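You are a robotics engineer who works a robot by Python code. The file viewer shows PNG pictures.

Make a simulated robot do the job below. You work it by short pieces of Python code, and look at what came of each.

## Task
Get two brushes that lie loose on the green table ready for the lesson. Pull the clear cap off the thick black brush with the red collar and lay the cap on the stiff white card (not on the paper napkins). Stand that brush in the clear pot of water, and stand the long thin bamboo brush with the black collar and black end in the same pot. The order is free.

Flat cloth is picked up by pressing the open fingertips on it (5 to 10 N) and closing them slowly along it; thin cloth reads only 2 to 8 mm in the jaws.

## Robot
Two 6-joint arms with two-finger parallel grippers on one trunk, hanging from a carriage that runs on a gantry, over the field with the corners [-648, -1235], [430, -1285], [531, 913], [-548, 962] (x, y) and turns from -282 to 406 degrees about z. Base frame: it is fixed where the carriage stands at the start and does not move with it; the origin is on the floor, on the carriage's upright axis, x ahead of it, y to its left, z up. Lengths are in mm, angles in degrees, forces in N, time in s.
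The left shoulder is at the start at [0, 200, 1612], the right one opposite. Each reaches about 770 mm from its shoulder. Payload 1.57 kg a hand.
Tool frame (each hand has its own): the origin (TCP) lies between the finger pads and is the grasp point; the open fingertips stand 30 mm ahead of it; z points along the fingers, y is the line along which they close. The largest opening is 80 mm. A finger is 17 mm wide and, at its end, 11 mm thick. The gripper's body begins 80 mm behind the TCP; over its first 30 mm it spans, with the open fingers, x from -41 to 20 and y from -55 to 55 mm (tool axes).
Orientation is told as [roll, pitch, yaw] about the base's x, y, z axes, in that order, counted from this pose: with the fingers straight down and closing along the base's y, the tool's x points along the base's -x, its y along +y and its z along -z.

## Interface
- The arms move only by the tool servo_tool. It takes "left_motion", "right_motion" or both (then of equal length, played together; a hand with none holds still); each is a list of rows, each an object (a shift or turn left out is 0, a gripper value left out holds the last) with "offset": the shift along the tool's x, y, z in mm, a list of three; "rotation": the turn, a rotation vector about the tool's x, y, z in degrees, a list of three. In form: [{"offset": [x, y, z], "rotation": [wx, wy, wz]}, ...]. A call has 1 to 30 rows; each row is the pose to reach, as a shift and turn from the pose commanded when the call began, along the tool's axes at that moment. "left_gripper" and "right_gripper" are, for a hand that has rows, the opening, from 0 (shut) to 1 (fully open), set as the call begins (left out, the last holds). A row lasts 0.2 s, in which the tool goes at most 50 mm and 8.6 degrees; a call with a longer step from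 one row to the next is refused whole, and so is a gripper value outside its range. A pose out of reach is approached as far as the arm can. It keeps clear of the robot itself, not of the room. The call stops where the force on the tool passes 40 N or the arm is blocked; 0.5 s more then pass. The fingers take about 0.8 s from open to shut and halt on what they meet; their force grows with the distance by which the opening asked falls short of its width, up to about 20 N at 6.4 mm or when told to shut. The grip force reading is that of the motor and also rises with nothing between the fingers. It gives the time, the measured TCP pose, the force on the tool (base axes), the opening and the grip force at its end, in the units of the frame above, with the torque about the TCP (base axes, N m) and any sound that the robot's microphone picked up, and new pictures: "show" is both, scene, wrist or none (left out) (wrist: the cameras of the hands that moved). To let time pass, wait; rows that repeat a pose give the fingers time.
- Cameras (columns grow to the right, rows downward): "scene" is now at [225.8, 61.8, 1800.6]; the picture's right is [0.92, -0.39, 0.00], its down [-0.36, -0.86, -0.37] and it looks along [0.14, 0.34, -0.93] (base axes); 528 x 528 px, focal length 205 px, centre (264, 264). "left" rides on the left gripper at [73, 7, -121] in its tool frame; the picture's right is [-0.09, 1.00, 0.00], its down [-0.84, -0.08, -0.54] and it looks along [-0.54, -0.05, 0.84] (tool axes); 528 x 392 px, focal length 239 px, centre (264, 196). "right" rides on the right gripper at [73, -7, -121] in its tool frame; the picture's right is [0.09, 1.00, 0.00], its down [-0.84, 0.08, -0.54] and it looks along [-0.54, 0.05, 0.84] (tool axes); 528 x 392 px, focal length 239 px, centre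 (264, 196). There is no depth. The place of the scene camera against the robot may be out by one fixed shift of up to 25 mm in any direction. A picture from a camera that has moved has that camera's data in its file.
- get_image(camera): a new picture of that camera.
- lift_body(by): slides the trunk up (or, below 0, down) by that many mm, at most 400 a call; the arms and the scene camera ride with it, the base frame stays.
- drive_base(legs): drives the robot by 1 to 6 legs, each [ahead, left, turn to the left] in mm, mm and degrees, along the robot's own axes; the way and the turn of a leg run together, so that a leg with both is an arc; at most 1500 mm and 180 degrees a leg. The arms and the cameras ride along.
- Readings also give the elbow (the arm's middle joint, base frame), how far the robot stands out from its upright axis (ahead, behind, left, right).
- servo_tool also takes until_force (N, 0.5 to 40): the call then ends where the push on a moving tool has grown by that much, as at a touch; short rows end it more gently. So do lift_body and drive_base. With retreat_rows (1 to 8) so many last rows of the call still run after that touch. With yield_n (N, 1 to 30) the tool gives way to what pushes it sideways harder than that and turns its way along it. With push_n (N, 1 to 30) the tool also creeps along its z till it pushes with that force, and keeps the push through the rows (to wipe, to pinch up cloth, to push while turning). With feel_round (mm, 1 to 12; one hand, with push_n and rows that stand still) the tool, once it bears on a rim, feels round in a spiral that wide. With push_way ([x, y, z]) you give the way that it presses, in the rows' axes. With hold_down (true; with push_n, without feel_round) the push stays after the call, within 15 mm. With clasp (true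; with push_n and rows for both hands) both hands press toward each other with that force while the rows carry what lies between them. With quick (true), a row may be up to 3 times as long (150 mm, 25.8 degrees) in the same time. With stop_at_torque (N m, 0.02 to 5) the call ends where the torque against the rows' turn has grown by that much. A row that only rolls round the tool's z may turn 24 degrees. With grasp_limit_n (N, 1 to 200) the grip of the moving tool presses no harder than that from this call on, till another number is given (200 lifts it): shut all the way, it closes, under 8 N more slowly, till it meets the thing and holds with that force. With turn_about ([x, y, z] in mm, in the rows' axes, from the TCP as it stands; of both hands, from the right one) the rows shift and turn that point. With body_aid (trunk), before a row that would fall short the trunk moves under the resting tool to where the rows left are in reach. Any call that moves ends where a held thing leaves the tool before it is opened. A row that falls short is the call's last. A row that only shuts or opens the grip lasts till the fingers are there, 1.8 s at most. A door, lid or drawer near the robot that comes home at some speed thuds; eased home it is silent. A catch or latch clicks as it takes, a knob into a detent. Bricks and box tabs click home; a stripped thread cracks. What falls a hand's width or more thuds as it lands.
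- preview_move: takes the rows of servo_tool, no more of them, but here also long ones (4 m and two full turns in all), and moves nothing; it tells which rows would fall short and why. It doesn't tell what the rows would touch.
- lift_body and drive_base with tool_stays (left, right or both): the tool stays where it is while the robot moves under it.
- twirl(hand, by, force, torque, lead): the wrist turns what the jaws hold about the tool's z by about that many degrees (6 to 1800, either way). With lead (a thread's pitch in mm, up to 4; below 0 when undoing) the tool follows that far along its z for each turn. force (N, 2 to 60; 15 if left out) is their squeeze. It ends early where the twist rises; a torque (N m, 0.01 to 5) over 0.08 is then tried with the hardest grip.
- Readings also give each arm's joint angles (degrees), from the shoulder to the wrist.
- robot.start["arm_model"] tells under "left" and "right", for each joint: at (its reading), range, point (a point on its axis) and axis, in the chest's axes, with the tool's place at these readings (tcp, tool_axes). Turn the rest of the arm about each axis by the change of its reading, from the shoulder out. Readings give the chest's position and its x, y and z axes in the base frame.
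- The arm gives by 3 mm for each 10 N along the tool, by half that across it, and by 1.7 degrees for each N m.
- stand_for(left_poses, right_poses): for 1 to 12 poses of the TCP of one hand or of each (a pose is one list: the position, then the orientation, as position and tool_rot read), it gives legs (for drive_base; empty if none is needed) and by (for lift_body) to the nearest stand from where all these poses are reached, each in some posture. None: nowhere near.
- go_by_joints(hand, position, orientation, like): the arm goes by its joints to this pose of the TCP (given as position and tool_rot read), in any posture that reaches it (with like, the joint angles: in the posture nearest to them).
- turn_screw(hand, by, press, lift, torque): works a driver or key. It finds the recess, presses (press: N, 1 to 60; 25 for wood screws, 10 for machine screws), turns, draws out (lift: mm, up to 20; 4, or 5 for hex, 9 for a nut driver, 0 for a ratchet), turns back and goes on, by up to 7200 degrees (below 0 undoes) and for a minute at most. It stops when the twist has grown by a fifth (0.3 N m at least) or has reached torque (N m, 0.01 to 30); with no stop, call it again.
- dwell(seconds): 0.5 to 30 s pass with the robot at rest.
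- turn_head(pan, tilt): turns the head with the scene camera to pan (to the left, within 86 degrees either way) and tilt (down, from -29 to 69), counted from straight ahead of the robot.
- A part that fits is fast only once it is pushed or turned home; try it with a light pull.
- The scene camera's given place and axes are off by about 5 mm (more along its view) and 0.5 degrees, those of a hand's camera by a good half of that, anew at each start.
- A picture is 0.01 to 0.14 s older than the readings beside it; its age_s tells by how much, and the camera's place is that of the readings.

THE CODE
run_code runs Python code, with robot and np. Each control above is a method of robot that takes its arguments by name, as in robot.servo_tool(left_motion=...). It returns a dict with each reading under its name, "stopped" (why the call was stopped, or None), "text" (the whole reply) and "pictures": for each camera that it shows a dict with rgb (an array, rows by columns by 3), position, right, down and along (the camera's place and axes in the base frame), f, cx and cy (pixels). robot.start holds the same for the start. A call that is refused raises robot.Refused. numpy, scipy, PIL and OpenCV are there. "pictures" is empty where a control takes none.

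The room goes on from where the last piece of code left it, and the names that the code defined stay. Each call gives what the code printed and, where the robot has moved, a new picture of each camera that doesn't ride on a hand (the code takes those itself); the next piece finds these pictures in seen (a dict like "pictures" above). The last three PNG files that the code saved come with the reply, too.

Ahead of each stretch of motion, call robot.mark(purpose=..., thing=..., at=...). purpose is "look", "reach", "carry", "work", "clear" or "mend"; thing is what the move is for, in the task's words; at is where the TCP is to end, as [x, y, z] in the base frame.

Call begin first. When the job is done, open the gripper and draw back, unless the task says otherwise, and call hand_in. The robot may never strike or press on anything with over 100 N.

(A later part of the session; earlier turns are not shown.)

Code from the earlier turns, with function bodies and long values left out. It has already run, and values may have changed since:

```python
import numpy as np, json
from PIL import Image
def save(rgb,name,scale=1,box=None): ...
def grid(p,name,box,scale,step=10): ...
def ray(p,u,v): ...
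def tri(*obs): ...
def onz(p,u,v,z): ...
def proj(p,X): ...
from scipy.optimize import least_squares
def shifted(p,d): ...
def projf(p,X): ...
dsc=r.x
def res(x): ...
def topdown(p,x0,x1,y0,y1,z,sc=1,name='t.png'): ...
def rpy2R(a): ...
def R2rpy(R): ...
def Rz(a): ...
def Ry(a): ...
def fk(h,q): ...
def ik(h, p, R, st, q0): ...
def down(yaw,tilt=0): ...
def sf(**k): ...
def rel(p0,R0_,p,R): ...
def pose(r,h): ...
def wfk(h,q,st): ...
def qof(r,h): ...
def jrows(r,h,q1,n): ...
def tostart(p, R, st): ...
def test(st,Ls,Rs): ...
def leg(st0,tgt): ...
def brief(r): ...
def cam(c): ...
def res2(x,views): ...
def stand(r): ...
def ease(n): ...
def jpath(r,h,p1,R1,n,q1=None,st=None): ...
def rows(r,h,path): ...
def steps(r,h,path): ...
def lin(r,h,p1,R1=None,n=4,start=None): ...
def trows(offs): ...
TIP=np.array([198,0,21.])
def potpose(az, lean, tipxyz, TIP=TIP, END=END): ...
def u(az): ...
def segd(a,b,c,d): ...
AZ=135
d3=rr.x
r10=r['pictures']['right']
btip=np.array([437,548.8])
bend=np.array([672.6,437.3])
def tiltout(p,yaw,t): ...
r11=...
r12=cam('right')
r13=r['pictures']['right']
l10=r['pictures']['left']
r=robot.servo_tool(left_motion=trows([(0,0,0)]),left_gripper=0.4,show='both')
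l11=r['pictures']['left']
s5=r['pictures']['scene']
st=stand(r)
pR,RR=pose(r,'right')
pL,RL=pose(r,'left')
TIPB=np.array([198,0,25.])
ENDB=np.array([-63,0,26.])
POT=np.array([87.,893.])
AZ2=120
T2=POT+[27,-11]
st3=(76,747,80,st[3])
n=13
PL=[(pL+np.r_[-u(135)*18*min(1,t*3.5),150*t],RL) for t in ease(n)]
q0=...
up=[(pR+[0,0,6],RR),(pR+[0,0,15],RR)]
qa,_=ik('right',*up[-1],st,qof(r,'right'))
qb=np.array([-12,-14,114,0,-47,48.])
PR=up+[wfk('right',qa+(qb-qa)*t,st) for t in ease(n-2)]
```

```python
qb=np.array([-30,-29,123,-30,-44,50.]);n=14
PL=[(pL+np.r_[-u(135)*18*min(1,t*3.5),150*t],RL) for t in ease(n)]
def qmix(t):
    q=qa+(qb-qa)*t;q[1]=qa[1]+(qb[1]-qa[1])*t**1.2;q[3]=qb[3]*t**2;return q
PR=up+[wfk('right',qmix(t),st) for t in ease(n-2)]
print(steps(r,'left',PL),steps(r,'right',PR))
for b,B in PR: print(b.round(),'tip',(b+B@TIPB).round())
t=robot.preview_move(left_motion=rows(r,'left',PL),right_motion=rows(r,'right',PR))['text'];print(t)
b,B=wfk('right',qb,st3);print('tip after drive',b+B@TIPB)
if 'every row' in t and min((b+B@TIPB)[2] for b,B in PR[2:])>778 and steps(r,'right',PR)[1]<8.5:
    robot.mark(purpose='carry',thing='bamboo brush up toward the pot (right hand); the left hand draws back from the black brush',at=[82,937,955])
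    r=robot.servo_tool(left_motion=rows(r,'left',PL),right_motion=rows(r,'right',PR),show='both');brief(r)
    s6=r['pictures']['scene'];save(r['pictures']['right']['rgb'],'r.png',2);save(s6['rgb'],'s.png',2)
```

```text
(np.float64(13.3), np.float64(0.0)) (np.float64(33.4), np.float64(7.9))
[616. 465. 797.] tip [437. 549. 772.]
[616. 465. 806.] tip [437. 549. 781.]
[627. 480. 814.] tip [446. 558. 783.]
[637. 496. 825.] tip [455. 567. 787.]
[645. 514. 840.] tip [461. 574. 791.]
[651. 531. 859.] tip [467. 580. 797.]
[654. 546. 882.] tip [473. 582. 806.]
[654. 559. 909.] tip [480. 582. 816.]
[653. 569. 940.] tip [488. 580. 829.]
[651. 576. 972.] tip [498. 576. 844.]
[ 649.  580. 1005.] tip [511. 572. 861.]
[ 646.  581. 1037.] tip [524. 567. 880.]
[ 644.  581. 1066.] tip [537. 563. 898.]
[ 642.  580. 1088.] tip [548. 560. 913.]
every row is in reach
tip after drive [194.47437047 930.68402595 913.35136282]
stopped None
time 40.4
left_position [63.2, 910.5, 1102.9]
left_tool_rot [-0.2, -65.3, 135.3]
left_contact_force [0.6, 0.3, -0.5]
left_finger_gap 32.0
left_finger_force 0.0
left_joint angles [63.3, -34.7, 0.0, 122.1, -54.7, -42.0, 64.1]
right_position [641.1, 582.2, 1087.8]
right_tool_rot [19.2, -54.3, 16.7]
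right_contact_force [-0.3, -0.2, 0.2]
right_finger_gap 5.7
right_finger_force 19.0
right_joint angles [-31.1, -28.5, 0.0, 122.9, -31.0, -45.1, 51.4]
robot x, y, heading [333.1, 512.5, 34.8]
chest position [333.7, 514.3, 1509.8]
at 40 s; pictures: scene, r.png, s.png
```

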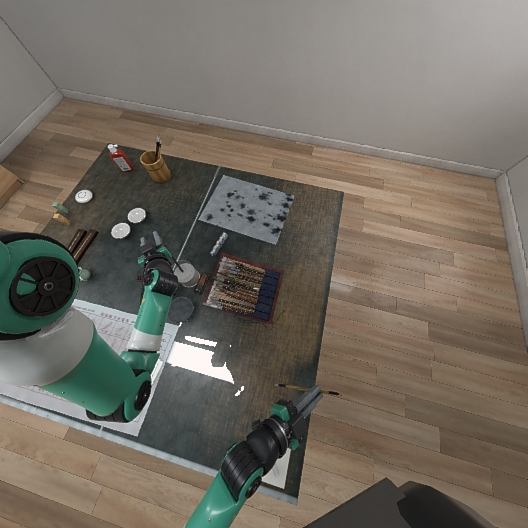

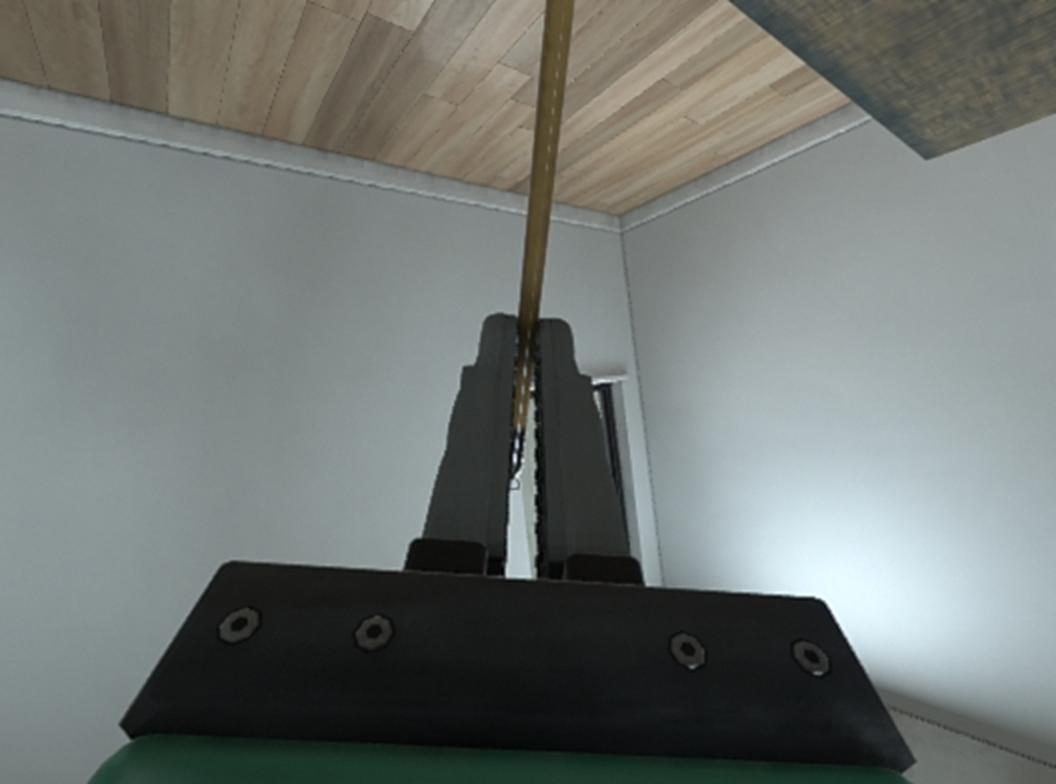

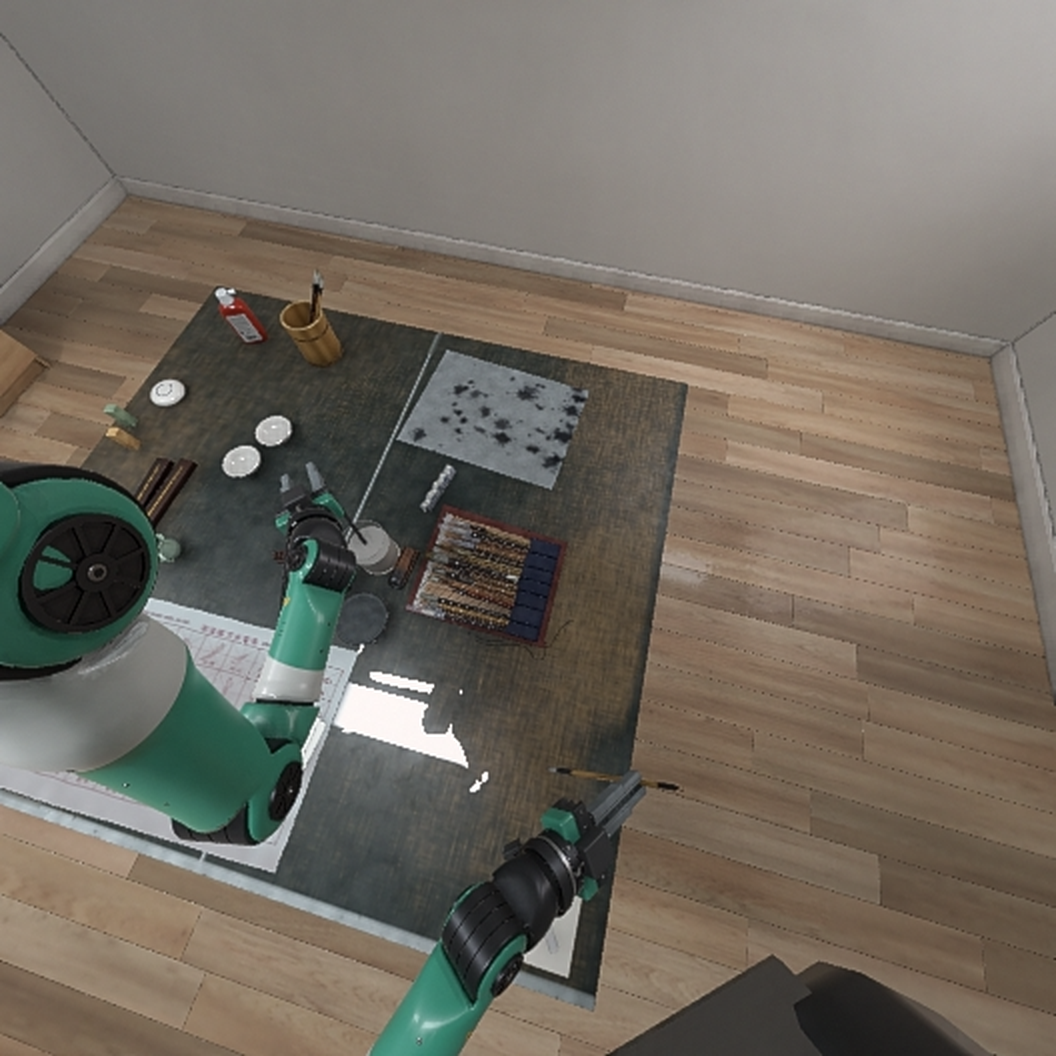

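```python
pR,RR=pose(r,'right');print('pred tip',proj(shifted(s6,d3),pR+RR@TIPB),'end',proj(shifted(s6,d3),pR+RR@ENDB))
robot.mark(purpose='carry',thing='bamboo brush to the clear pot of water',at=[82,937,955])
r=robot.drive_base(legs=[leg(stand(r),st3[:3])]);brief(r)
s7=r['pictures']['scene'];pR,RR=pose(r,'right');print('tip',pR+RR@TIPB)
c=proj(shifted(s7,dsc),[*POT,850]);print(c)
save(s7['rgb'],'s.png',2);grid(s7,'a.png',(int(c[0])-60,int(c[1])-60,int(c[0])+60,int(c[1])+60),9)
```

```text
pred tip [271.8 382.8] end [337.1 391.7]
stopped None
time 43.0
left_position [-394.1, 829.4, 1102.4]
left_tool_rot [-0.2, -65.2, -179.5]
left_contact_force [0.2, 0.2, -1.0]
left_finger_gap 32.0
left_finger_force 0.0
left_joint angles [63.2, -34.7, 0.0, 122.0, -54.8, -41.9, 64.2]
right_position [245.0, 1008.9, 1089.5]
right_tool_rot [19.3, -54.2, 61.9]
right_contact_force [0.8, -0.4, 0.1]
right_finger_gap 5.7
right_finger_force 18.7
right_joint angles [-31.1, -28.6, 0.0, 122.9, -31.0, -45.1, 51.4]
robot x, y, heading [77.3, 746.5, 80.1]
chest position [77.9, 742.9, 1510.1]
tip [192.1715378  927.50386647 915.10727358]
[253.6 360.9]
at 43 s; pictures: scene, s.png, a.png
```

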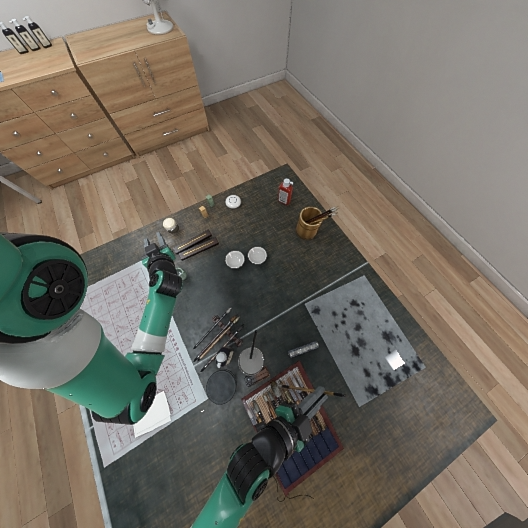

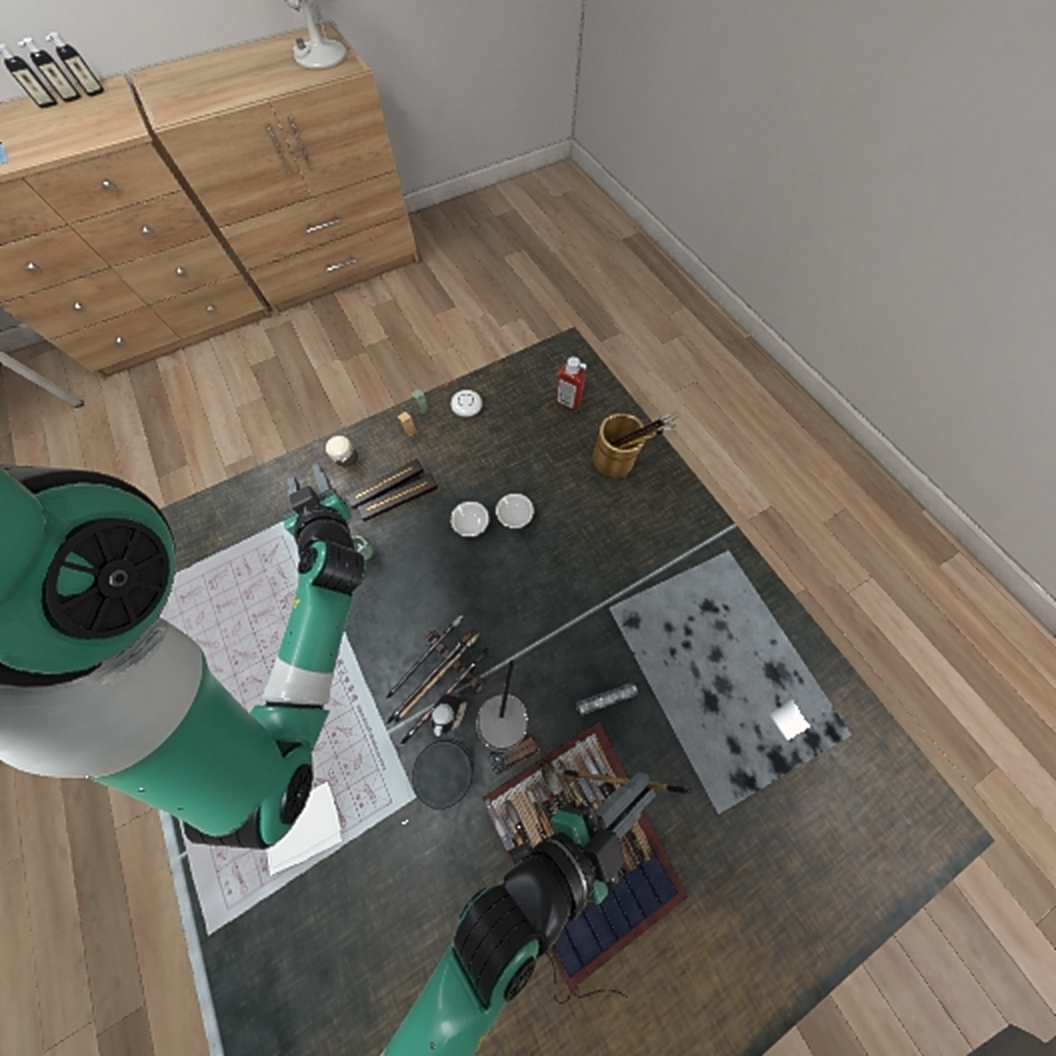

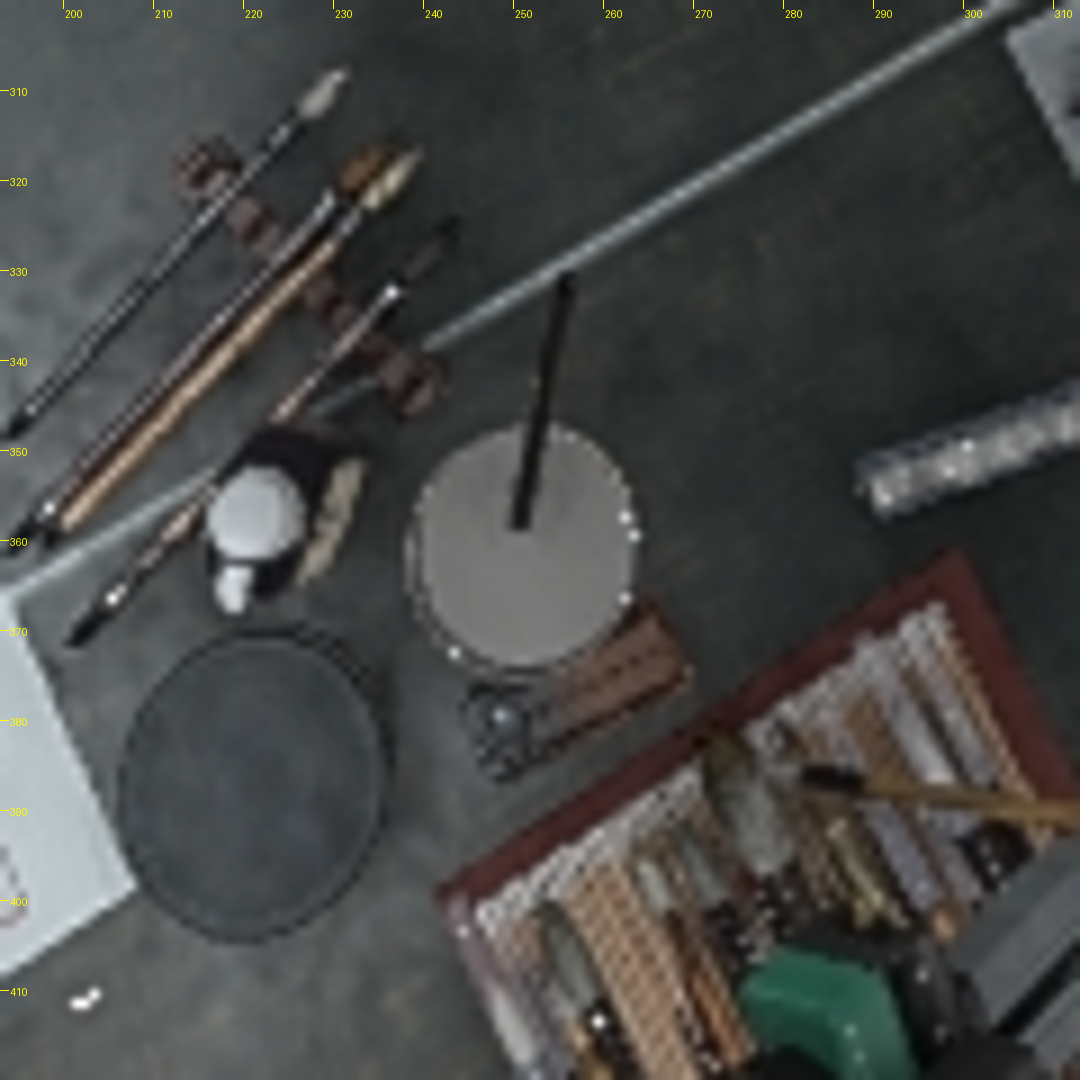

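```python
obs=[((*POT,837),(251.5,360.3)),((17.8,812,915),(221.5,356.8))]
rr=least_squares(lambda d:np.concatenate([projf(shifted(s7,d),X)-uv for X,uv in obs]+[(d-dsc)/20]),np.zeros(3));print(rr.x,rr.fun.round(1))
d7=rr.x;p7=shifted(s7,d7)
for L_ in (198,168,130,0,-63): print(L_,proj(p7,pR+RR@[L_,0,25.5]))
grid(s7,'a.png',(265,365,355,415),12)
W=onz(p7,250.7,358.3,837);print('entry',W)
for z in (960,970,980,990):
    E=onz(p7,255.8,330.3,z);d=(E-W)/np.linalg.norm(E-W);T=E-d*253
    print(z,E,'az',np.degrees(np.arctan2(d[1],d[0])).round(1),'lean',np.degrees(np.arccos(d[2])).round(1),'tip',T.round(1),'r',np.hypot(*(T[:2]-POT)).round(1),'rim r',np.hypot(*((W+d*(875-837)/d[2])[:2]-POT)).round(1))
print(tri((p7,255.8,330.3),(shifted(s5,d3),160.7,241.3)))
grid(s6,'b.png',(150,230,220,300),12)
```

```text
[ 11.87617504 -17.06783347   7.03711685] [ 0.6 -0.2 -0.5  0.2  0.2  0.2  0.4]
198 [276.  384.6]
168 [281.8 385.4]
130 [289.7 386.6]
0 [322.8 391.4]
-63 [343.5 394.5]
entry [ 78.6 891.6 837. ]
960 [ 11.  961.9 960. ] az 133.9 lean 38.4 tip [120.  848.6 761.8] r 55.3 rim r 35.6
970 [ 11.8 961.8 970. ] az 133.6 lean 36.1 tip [114.5 853.9 765.5] r 47.8 rim r 33.2
980 [ 12.5 961.8 980. ] az 133.3 lean 34.0 tip [109.5 858.8 770.2] r 40.9 rim r 31.2
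990 [ 13.3 961.8 990. ] az 132.9 lean 32.1 tip [104.8 863.4 775.6] r 34.5 rim r 29.4
(array([ 12.6, 961.9, 979.8]), [0.1, 0.1])
at 43 s; pictures: a.png, b.png
```

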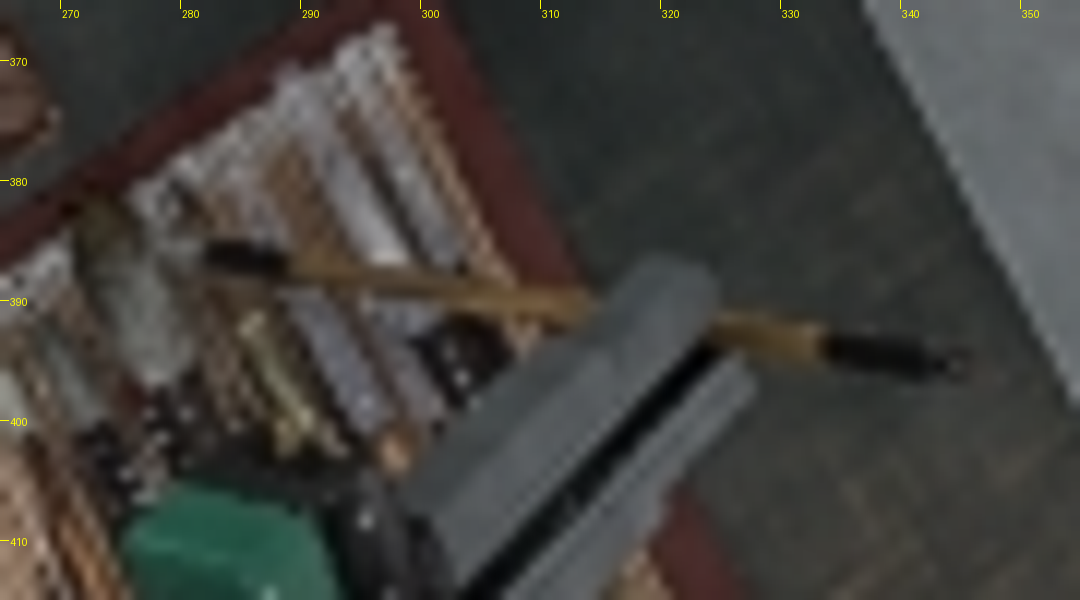

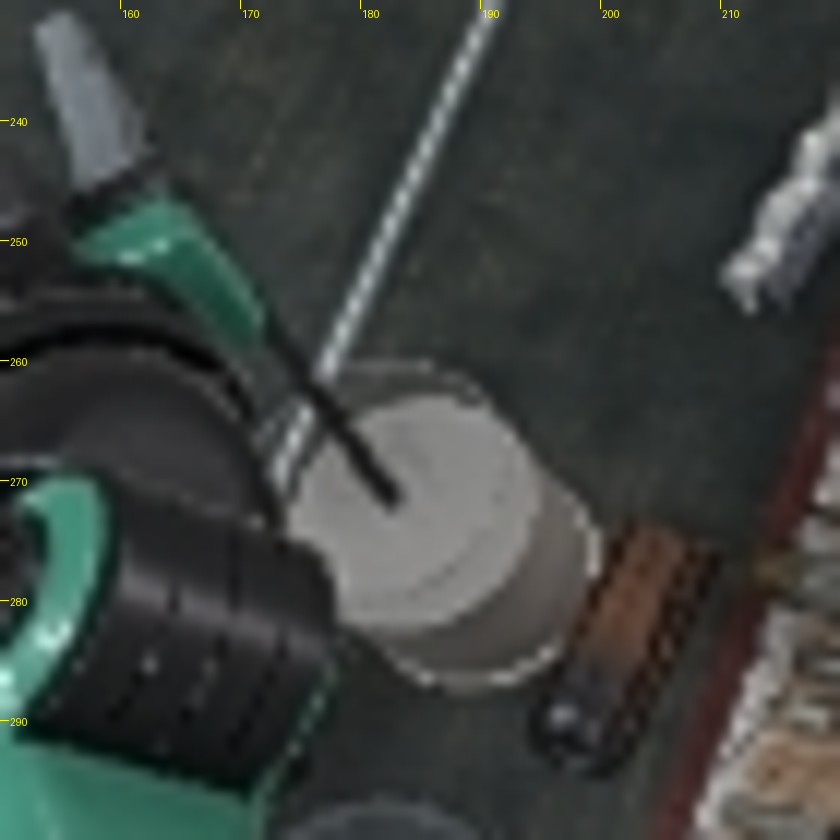

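```python
st=stand(r);T2=POT+[26,-10];LN2=26
B1a=np.array([104,866,765.]);B1b=np.array([12.6,962,980.])
p,R=potpose(AZ2,LN2,[*(T2+[-2,4]),912],TIPB,ENDB);qp,e=ik('right',p,R,st,[-71,-32,122,-47,-39,54]);print(qp,e)
PR=jpath(r,'right',p,R,8,q1=qp)
for z,o in [(900,1),(883,1),(863,1),(842,.8),(822,.5),(805,.25),(792,.1),(783,0),(778,0)]:
    PR.append(potpose(AZ2,LN2,[*(T2+o*np.array([-2,4])),z],TIPB,ENDB))
for b,B in PR:
    tip=b+B@TIPB;en=b+B@ENDB
    rimr=np.hypot(*((tip+(en-tip)*max(0,875-tip[2])/(en-tip)[2])[:2]-POT))
    print(tip.round(),'r at rim',rimr.round(),'to black',segd(tip,en,B1a,B1b).round(),'fingers to black',segd(b+B@[0,0,30],b+B@[0,0,-80],B1a,B1b).round(),'cam to ink',np.linalg.norm(b+B@[73,-7,-121]-[18,812,915]).round())
print(steps(r,'right',PR));print(robot.preview_move(right_motion=rows(r,'right',PR))['text'])
```

```text
[-68.2 -30.5 120.6 -44.4 -37.6  51. ] 0.0
[186. 925. 914.] r at rim 104.0 to black 134.0 fingers to black 248.0 cam to ink 274.0
[176. 921. 913.] r at rim 94.0 to black 125.0 fingers to black 229.0 cam to ink 266.0
[165. 917. 912.] r at rim 81.0 to black 114.0 fingers to black 205.0 cam to ink 257.0
[152. 911. 912.] r at rim 68.0 to black 102.0 fingers to black 181.0 cam to ink 247.0
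[140. 905. 912.] r at rim 54.0 to black 91.0 fingers to black 158.0 cam to ink 238.0
[128. 898. 912.] r at rim 41.0 to black 81.0 fingers to black 139.0 cam to ink 231.0
[118. 892. 912.] r at rim 31.0 to black 75.0 fingers to black 127.0 cam to ink 225.0
[111. 887. 912.] r at rim 25.0 to black 71.0 fingers to black 120.0 cam to ink 221.0
[111. 887. 900.] r at rim 25.0 to black 65.0 fingers to black 110.0 cam to ink 212.0
[111. 887. 883.] r at rim 25.0 to black 57.0 fingers to black 95.0 cam to ink 200.0
[111. 887. 863.] r at rim 21.0 to black 47.0 fingers to black 80.0 cam to ink 186.0
[111. 886. 842.] r at rim 18.0 to black 38.0 fingers to black 66.0 cam to ink 173.0
[112. 885. 822.] r at rim 19.0 to black 30.0 fingers to black 57.0 cam to ink 162.0
[112. 884. 805.] r at rim 22.0 to black 24.0 fingers to black 51.0 cam to ink 154.0
[113. 883. 792.] r at rim 26.0 to black 21.0 fingers to black 47.0 cam to ink 149.0
[113. 883. 783.] r at rim 29.0 to black 19.0 fingers to black 45.0 cam to ink 147.0
[113. 883. 778.] r at rim 31.0 to black 19.0 fingers to black 44.0 cam to ink 145.0
(np.float64(28.3), np.float64(6.8))
every row is in reach
at 43 s; pictures: scene
```

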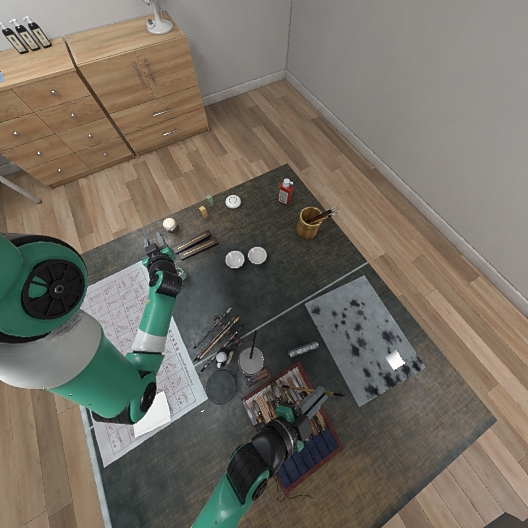

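```python
robot.mark(purpose='carry',thing='stand the long thin bamboo brush in the clear pot of water',at=[81,938,954])
r=robot.servo_tool(right_motion=rows(r,'right',PR),show='both');brief(r)
pR,RR=pose(r,'right');print('tip',pR+RR@TIPB)
s8=r['pictures']['scene'];r14=r['pictures']['right'];save(r14['rgb'],'r.png',2);grid(s8,'a.png',(200,305,310,415),9)
```

```text
stopped None
time 46.9
left_position [-394.6, 829.4, 1102.4]
left_tool_rot [-0.2, -65.3, -179.4]
left_contact_force [0.4, 0.9, -0.4]
left_finger_gap 32.0
left_finger_force 0.1
left_joint angles [63.3, -34.7, 0.0, 122.0, -54.9, -41.9, 64.2]
right_position [81.3, 938.9, 966.4]
right_tool_rot [0.2, -64.3, 119.9]
right_contact_force [-0.8, 0.4, 0.0]
right_finger_gap 5.7
right_finger_force 18.6
right_joint angles [-69.0, -21.1, 0.0, 79.7, -94.9, -26.0, 109.0]
robot x, y, heading [77.0, 746.7, 80.1]
chest position [77.6, 743.2, 1510.1]
tip [112.79742127 883.94924355 777.14533871]
at 47 s; pictures: scene, r.png, a.png
```

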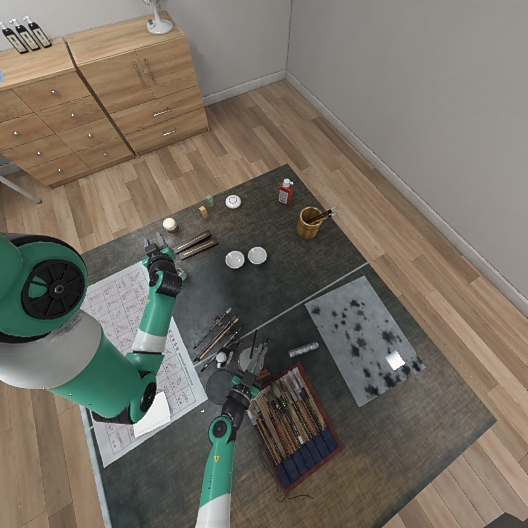

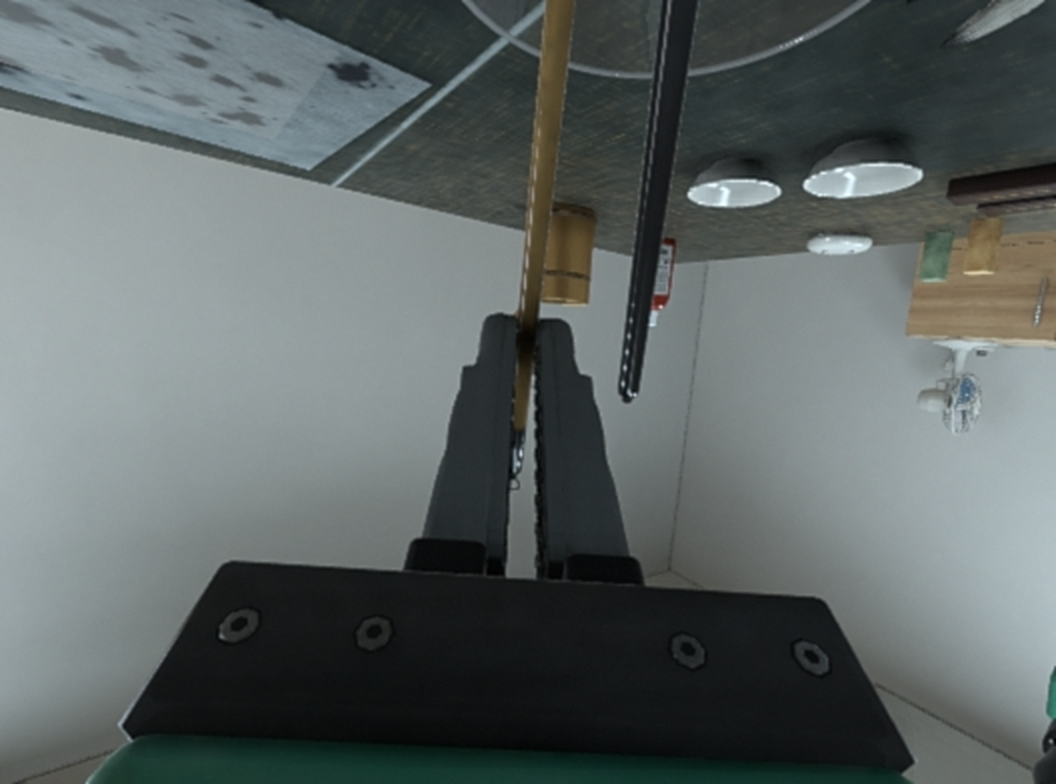

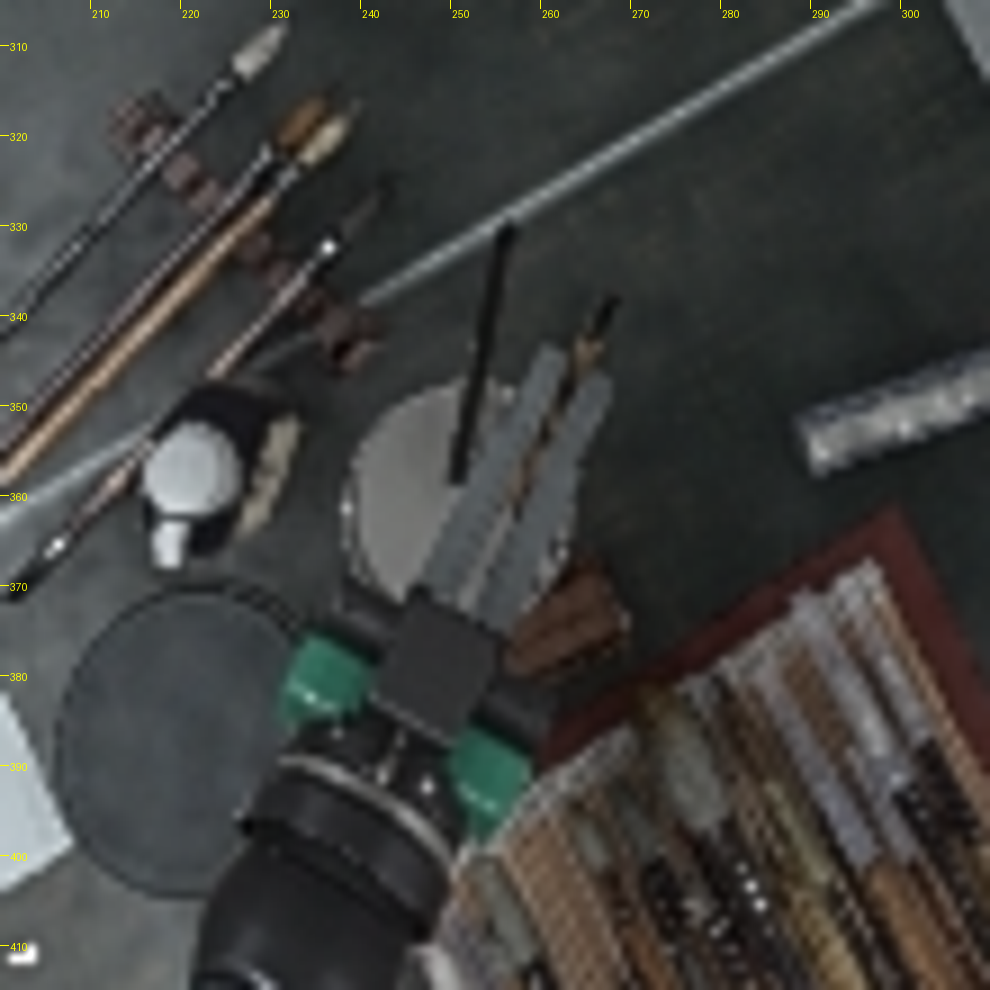

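```python
PR=[(pR+np.r_[0,0,-k],RR) for k in (3,6,8,10,11.5,13)]
r=robot.servo_tool(right_motion=rows(r,'right',PR),until_force=1.5,show='wrist');brief(r);print(r['right_moment'])
pR,RR=pose(r,'right');print('tip',pR+RR@TIPB)
save(r['pictures']['right']['rgb'],'r.png',2)
```

```text
stopped stopped in row 6 (right hand): the force on the tool changed by as much as was asked; the commanded pose now lies on the row's line, as far along as the tool got
time 48.7
left_position [-394.6, 829.5, 1102.4]
left_tool_rot [-0.2, -65.3, -179.4]
left_contact_force [-0.7, -0.1, 0.3]
left_finger_gap 32.0
left_finger_force 0.1
left_joint angles [63.2, -34.7, 0.0, 122.0, -54.8, -41.9, 64.2]
right_position [80.1, 939.2, 954.9]
right_tool_rot [0.2, -64.3, 119.9]
right_contact_force [0.3, 0.7, -0.4]
right_finger_gap 5.7
right_finger_force 18.7
right_joint angles [-69.0, -19.5, 0.0, 75.1, -100.9, -26.4, 115.9]
robot x, y, heading [77.0, 746.7, 80.1]
chest position [77.6, 743.2, 1510.1]
[0.03, -0.01, 0.01]
tip [111.59742127 884.24924355 765.64533871]
at 49 s; pictures: scene, r.png
```

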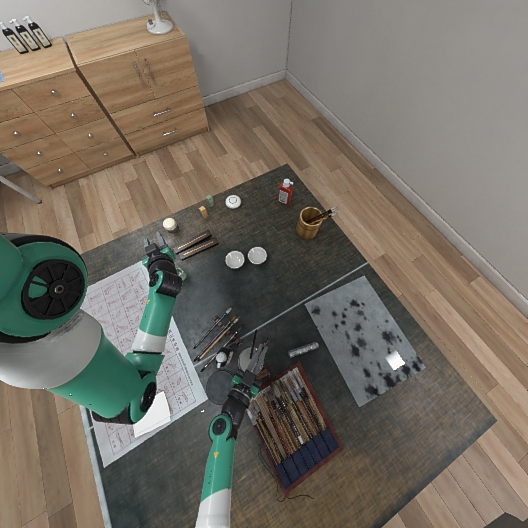

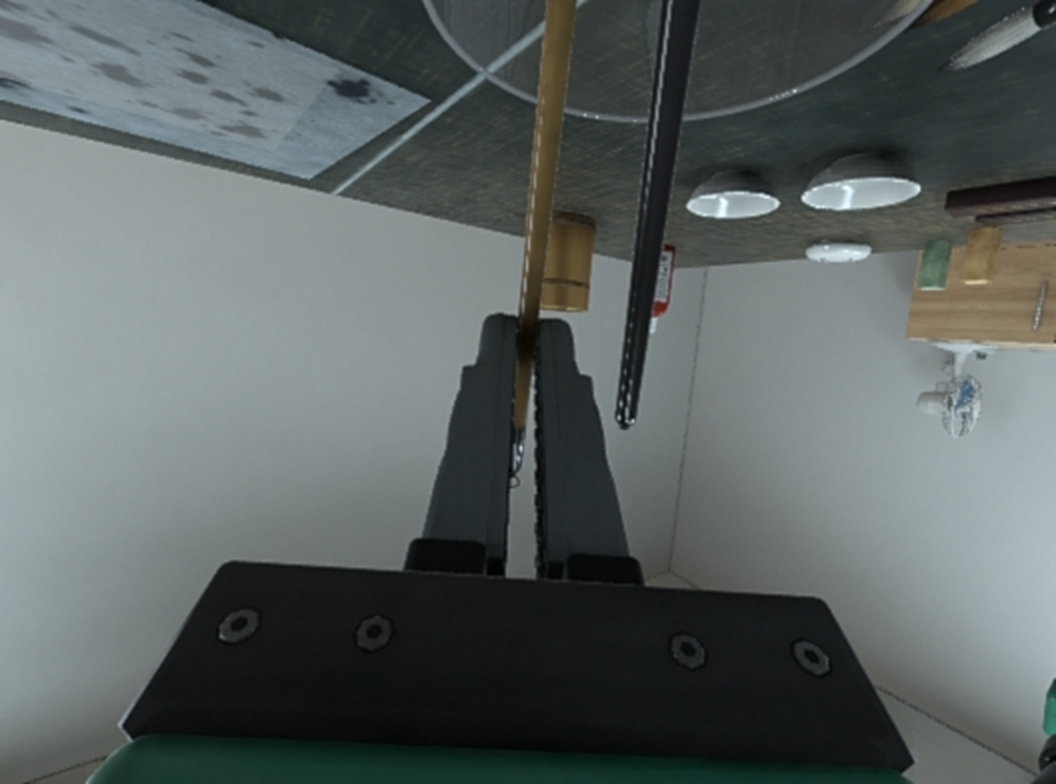

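```python
robot.mark(purpose='clear',thing='let go of the bamboo brush in the pot',at=[80.1,939.2,954.9])
r=robot.servo_tool(right_motion=trows([(0,0,0)]),right_gripper=0.3,show='both');brief(r)
save(r['pictures']['right']['rgb'],'r.png',2);grid(r['pictures']['scene'],'a.png',(200,305,310,415),9)
```

```text
stopped None
time 49.2
left_position [-394.6, 829.4, 1102.4]
left_tool_rot [-0.2, -65.3, -179.4]
left_contact_force [-0.3, -0.1, 0.2]
left_finger_gap 32.0
left_finger_force 0.0
left_joint angles [63.3, -34.7, 0.0, 122.0, -54.9, -41.9, 64.2]
right_position [80.1, 939.2, 954.9]
right_tool_rot [0.2, -64.3, 119.9]
right_contact_force [0.2, 0.0, -0.4]
right_finger_gap 24.0
right_finger_force 0.0
right_joint angles [-69.0, -19.5, 0.0, 75.1, -101.0, -26.5, 115.9]
robot x, y, heading [77.0, 746.7, 80.1]
chest position [77.6, 743.2, 1510.1]
at 49 s; pictures: scene, r.png, a.png
```

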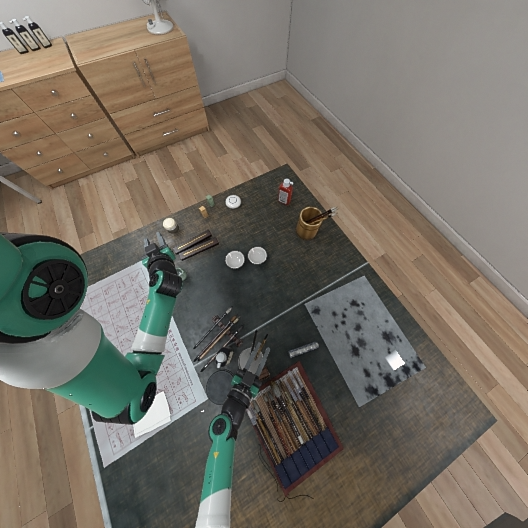

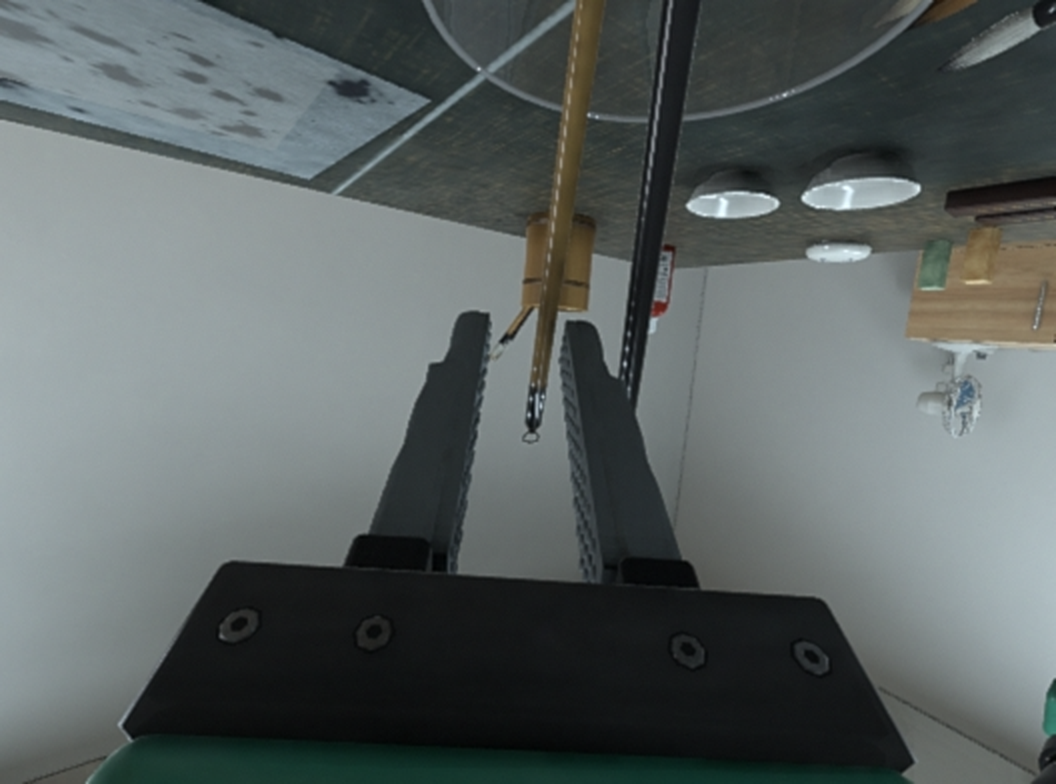

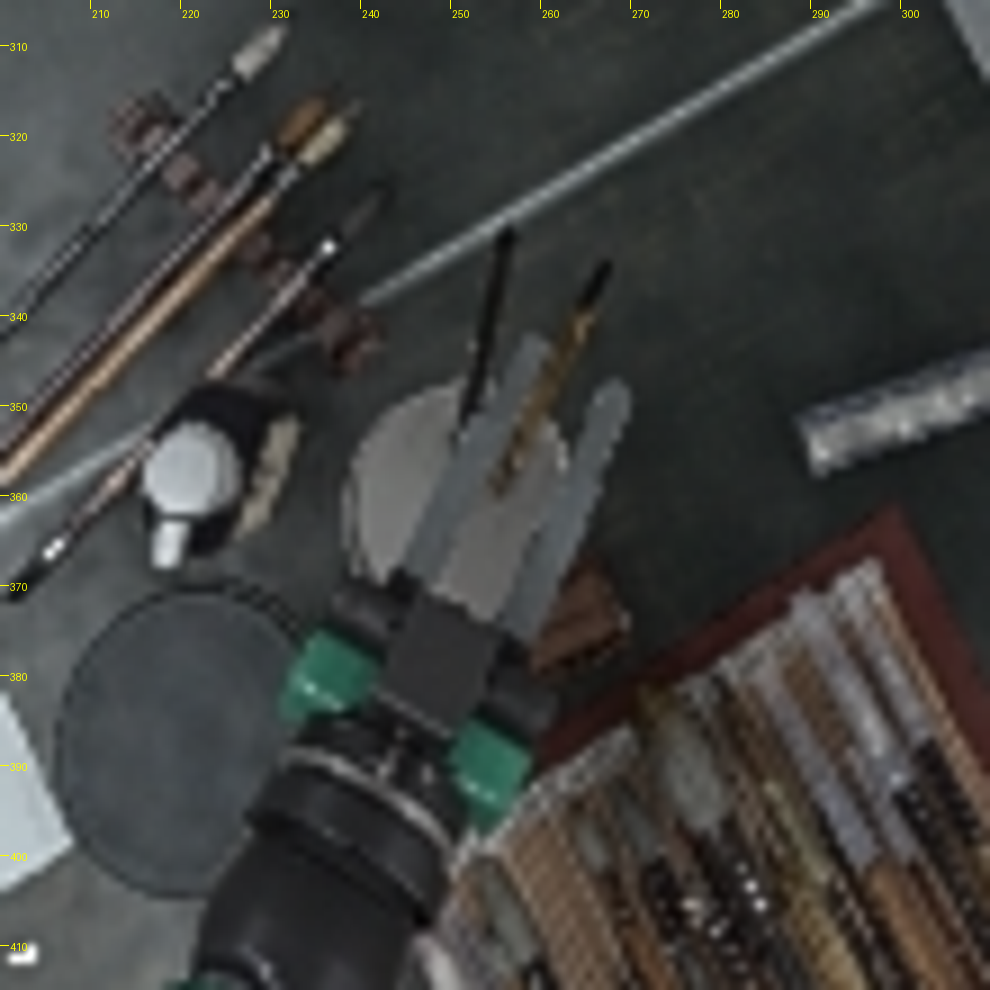

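```python
st=stand(r);pR,RR=pose(r,'right')
P1=[(pR+np.r_[-u(AZ2)*a,z],RR) for a,z in [(5,4),(13,14),(21,30),(27,50),(30,70)]]
t=robot.preview_move(right_motion=rows(r,'right',P1))['text'];print(t);assert 'every row' in t
qe=np.array([-42,-33,122,-50,-40,60.]);pe,Re=wfk('right',qe,st);print(pe)
robot.mark(purpose='clear',thing='draw back from the pot with the two brushes',at=[float(v) for v in pe])
r=robot.servo_tool(right_motion=rows(r,'right',P1));assert r['stopped'] is None
P2=jpath(r,'right',pe,Re,7,q1=qe);print(steps(r,'right',P2),[p.round() for p,_ in P2])
r=robot.servo_tool(right_motion=rows(r,'right',P2),left_motion=trows([(0,0,0)]*7),right_gripper=1,left_gripper=1,show='both');brief(r)
s9=r['pictures']['scene'];grid(s9,'a.png',(190,290,320,420),8);save(s9['rgb'],'s.png',2)
print('card px',proj(shifted(s9,d7),[604,311,763]))
```

```text
every row is in reach
[ 225.3403048   995.20909183 1104.42120306]
(np.float64(31.4), np.float64(5.7)) [array([ 105.,  925., 1031.]), array([ 121.,  940., 1042.]), array([ 142.,  957., 1055.]), array([ 166.,  972., 1069.]), array([ 189.,  983., 1083.]), array([ 210.,  991., 1096.]), array([ 225.,  995., 1104.])]
stopped None
time 52.7
left_position [-394.6, 829.5, 1102.4]
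left_tool_rot [-0.2, -65.2, -179.4]
left_contact_force [0.2, -0.2, 0.9]
left_finger_gap 80.3
left_finger_force 0.1
left_joint angles [63.3, -34.7, 0.0, 122.0, -54.8, -41.9, 64.2]
right_position [229.3, 991.4, 1106.1]
right_tool_rot [4.6, -65.0, 84.0]
right_contact_force [-0.8, 0.1, -0.7]
right_finger_gap 80.3
right_finger_force 0.1
right_joint angles [-41.1, -34.2, 0.0, 122.9, -50.0, -39.0, 59.9]
robot x, y, heading [77.0, 746.7, 80.1]
chest position [77.6, 743.2, 1510.1]
card px [172.7 650.2]
at 53 s; pictures: scene, a.png, s.png
```

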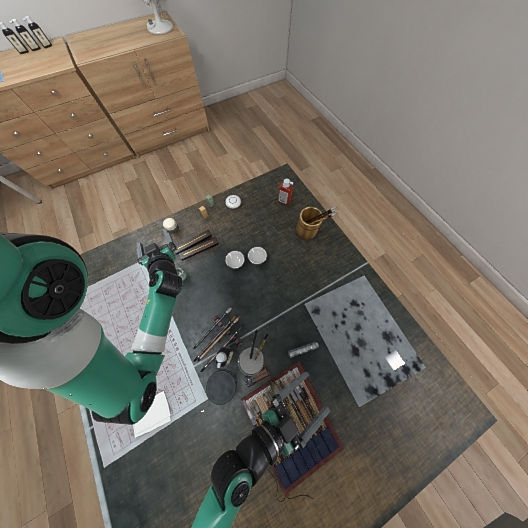

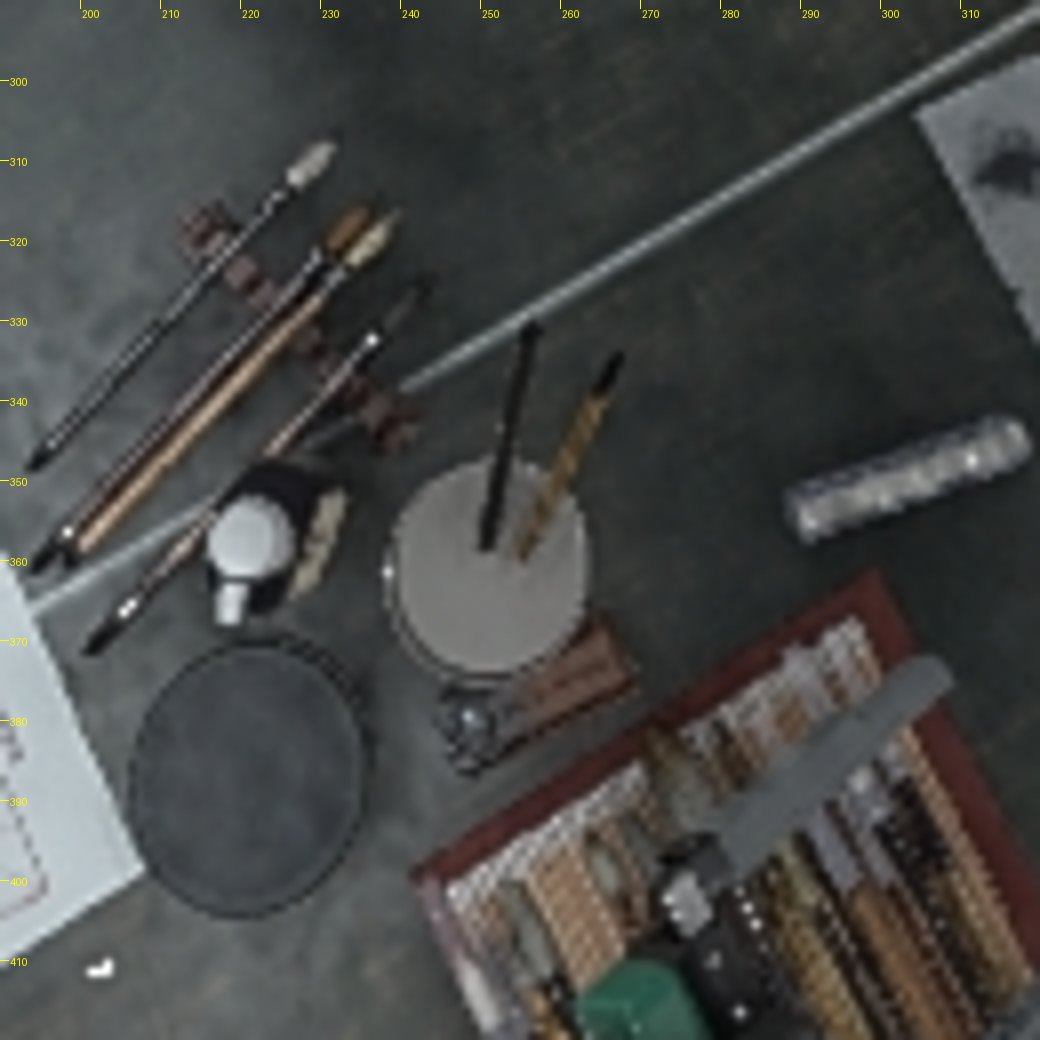

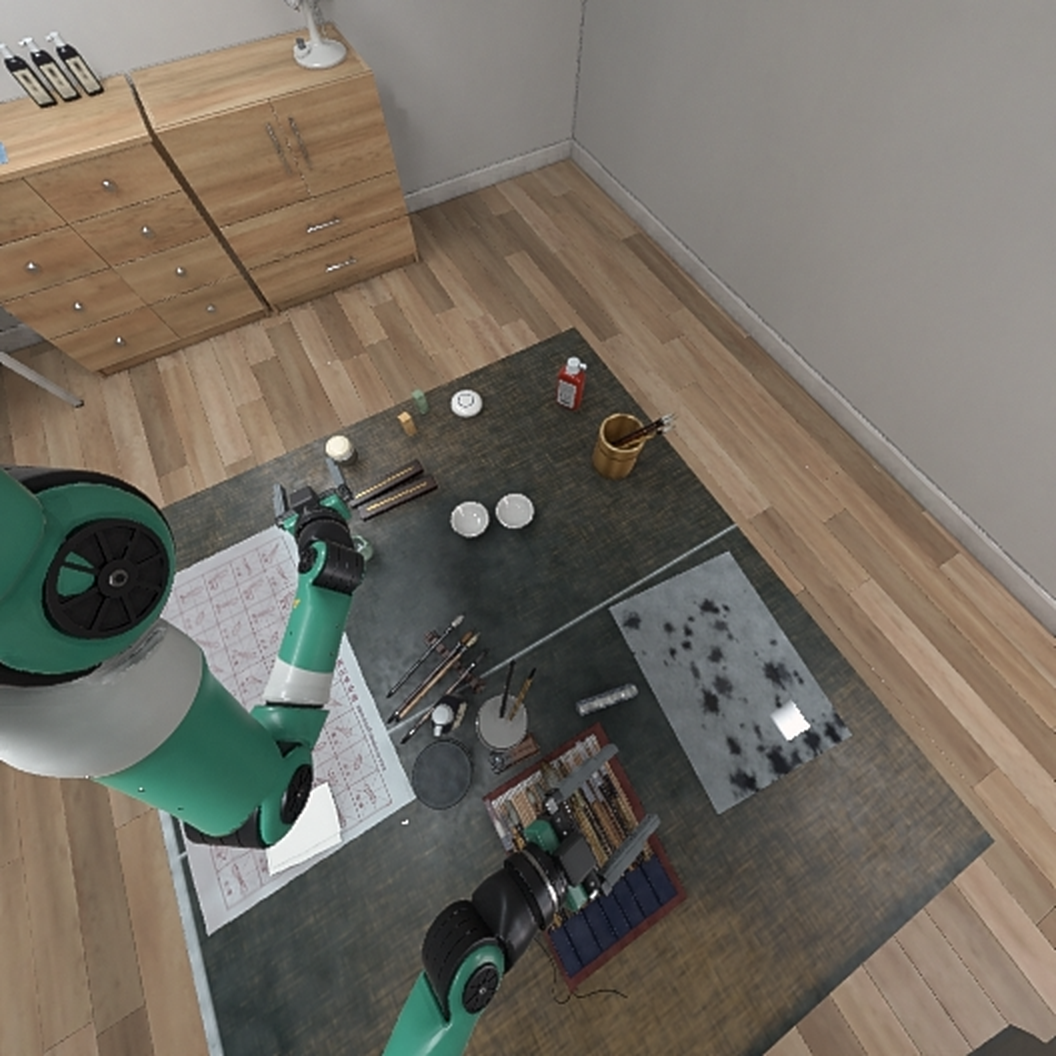

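```python
ims=[]
for i,p in enumerate((r10,r11,r12,r13)):
    topdown(p,520,690,225,400,770,2,f'k{i}.jpg');ims.append(np.array(Image.open(f'k{i}.jpg')))
save(np.hstack(ims),'k.png')
```

```text
at 53 s; pictures: k.png
```

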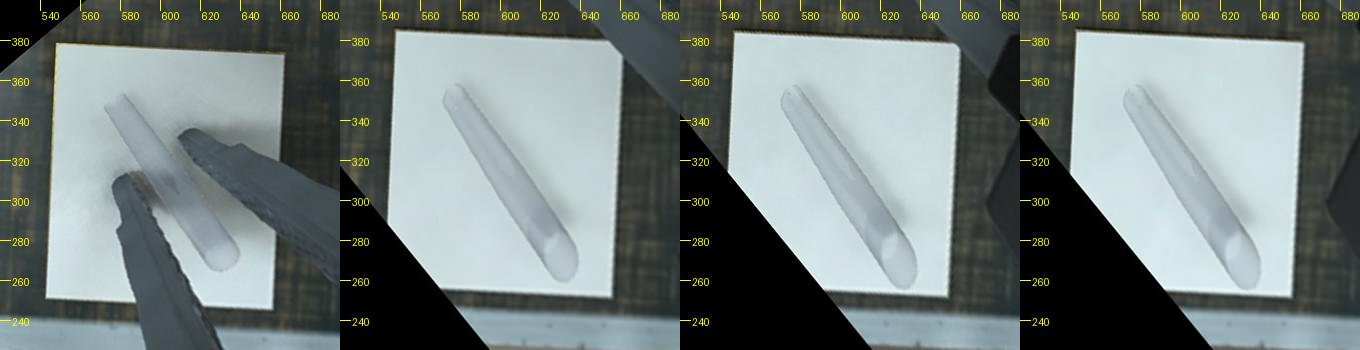

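Request:
hand_in()

```text
Handed in.
```

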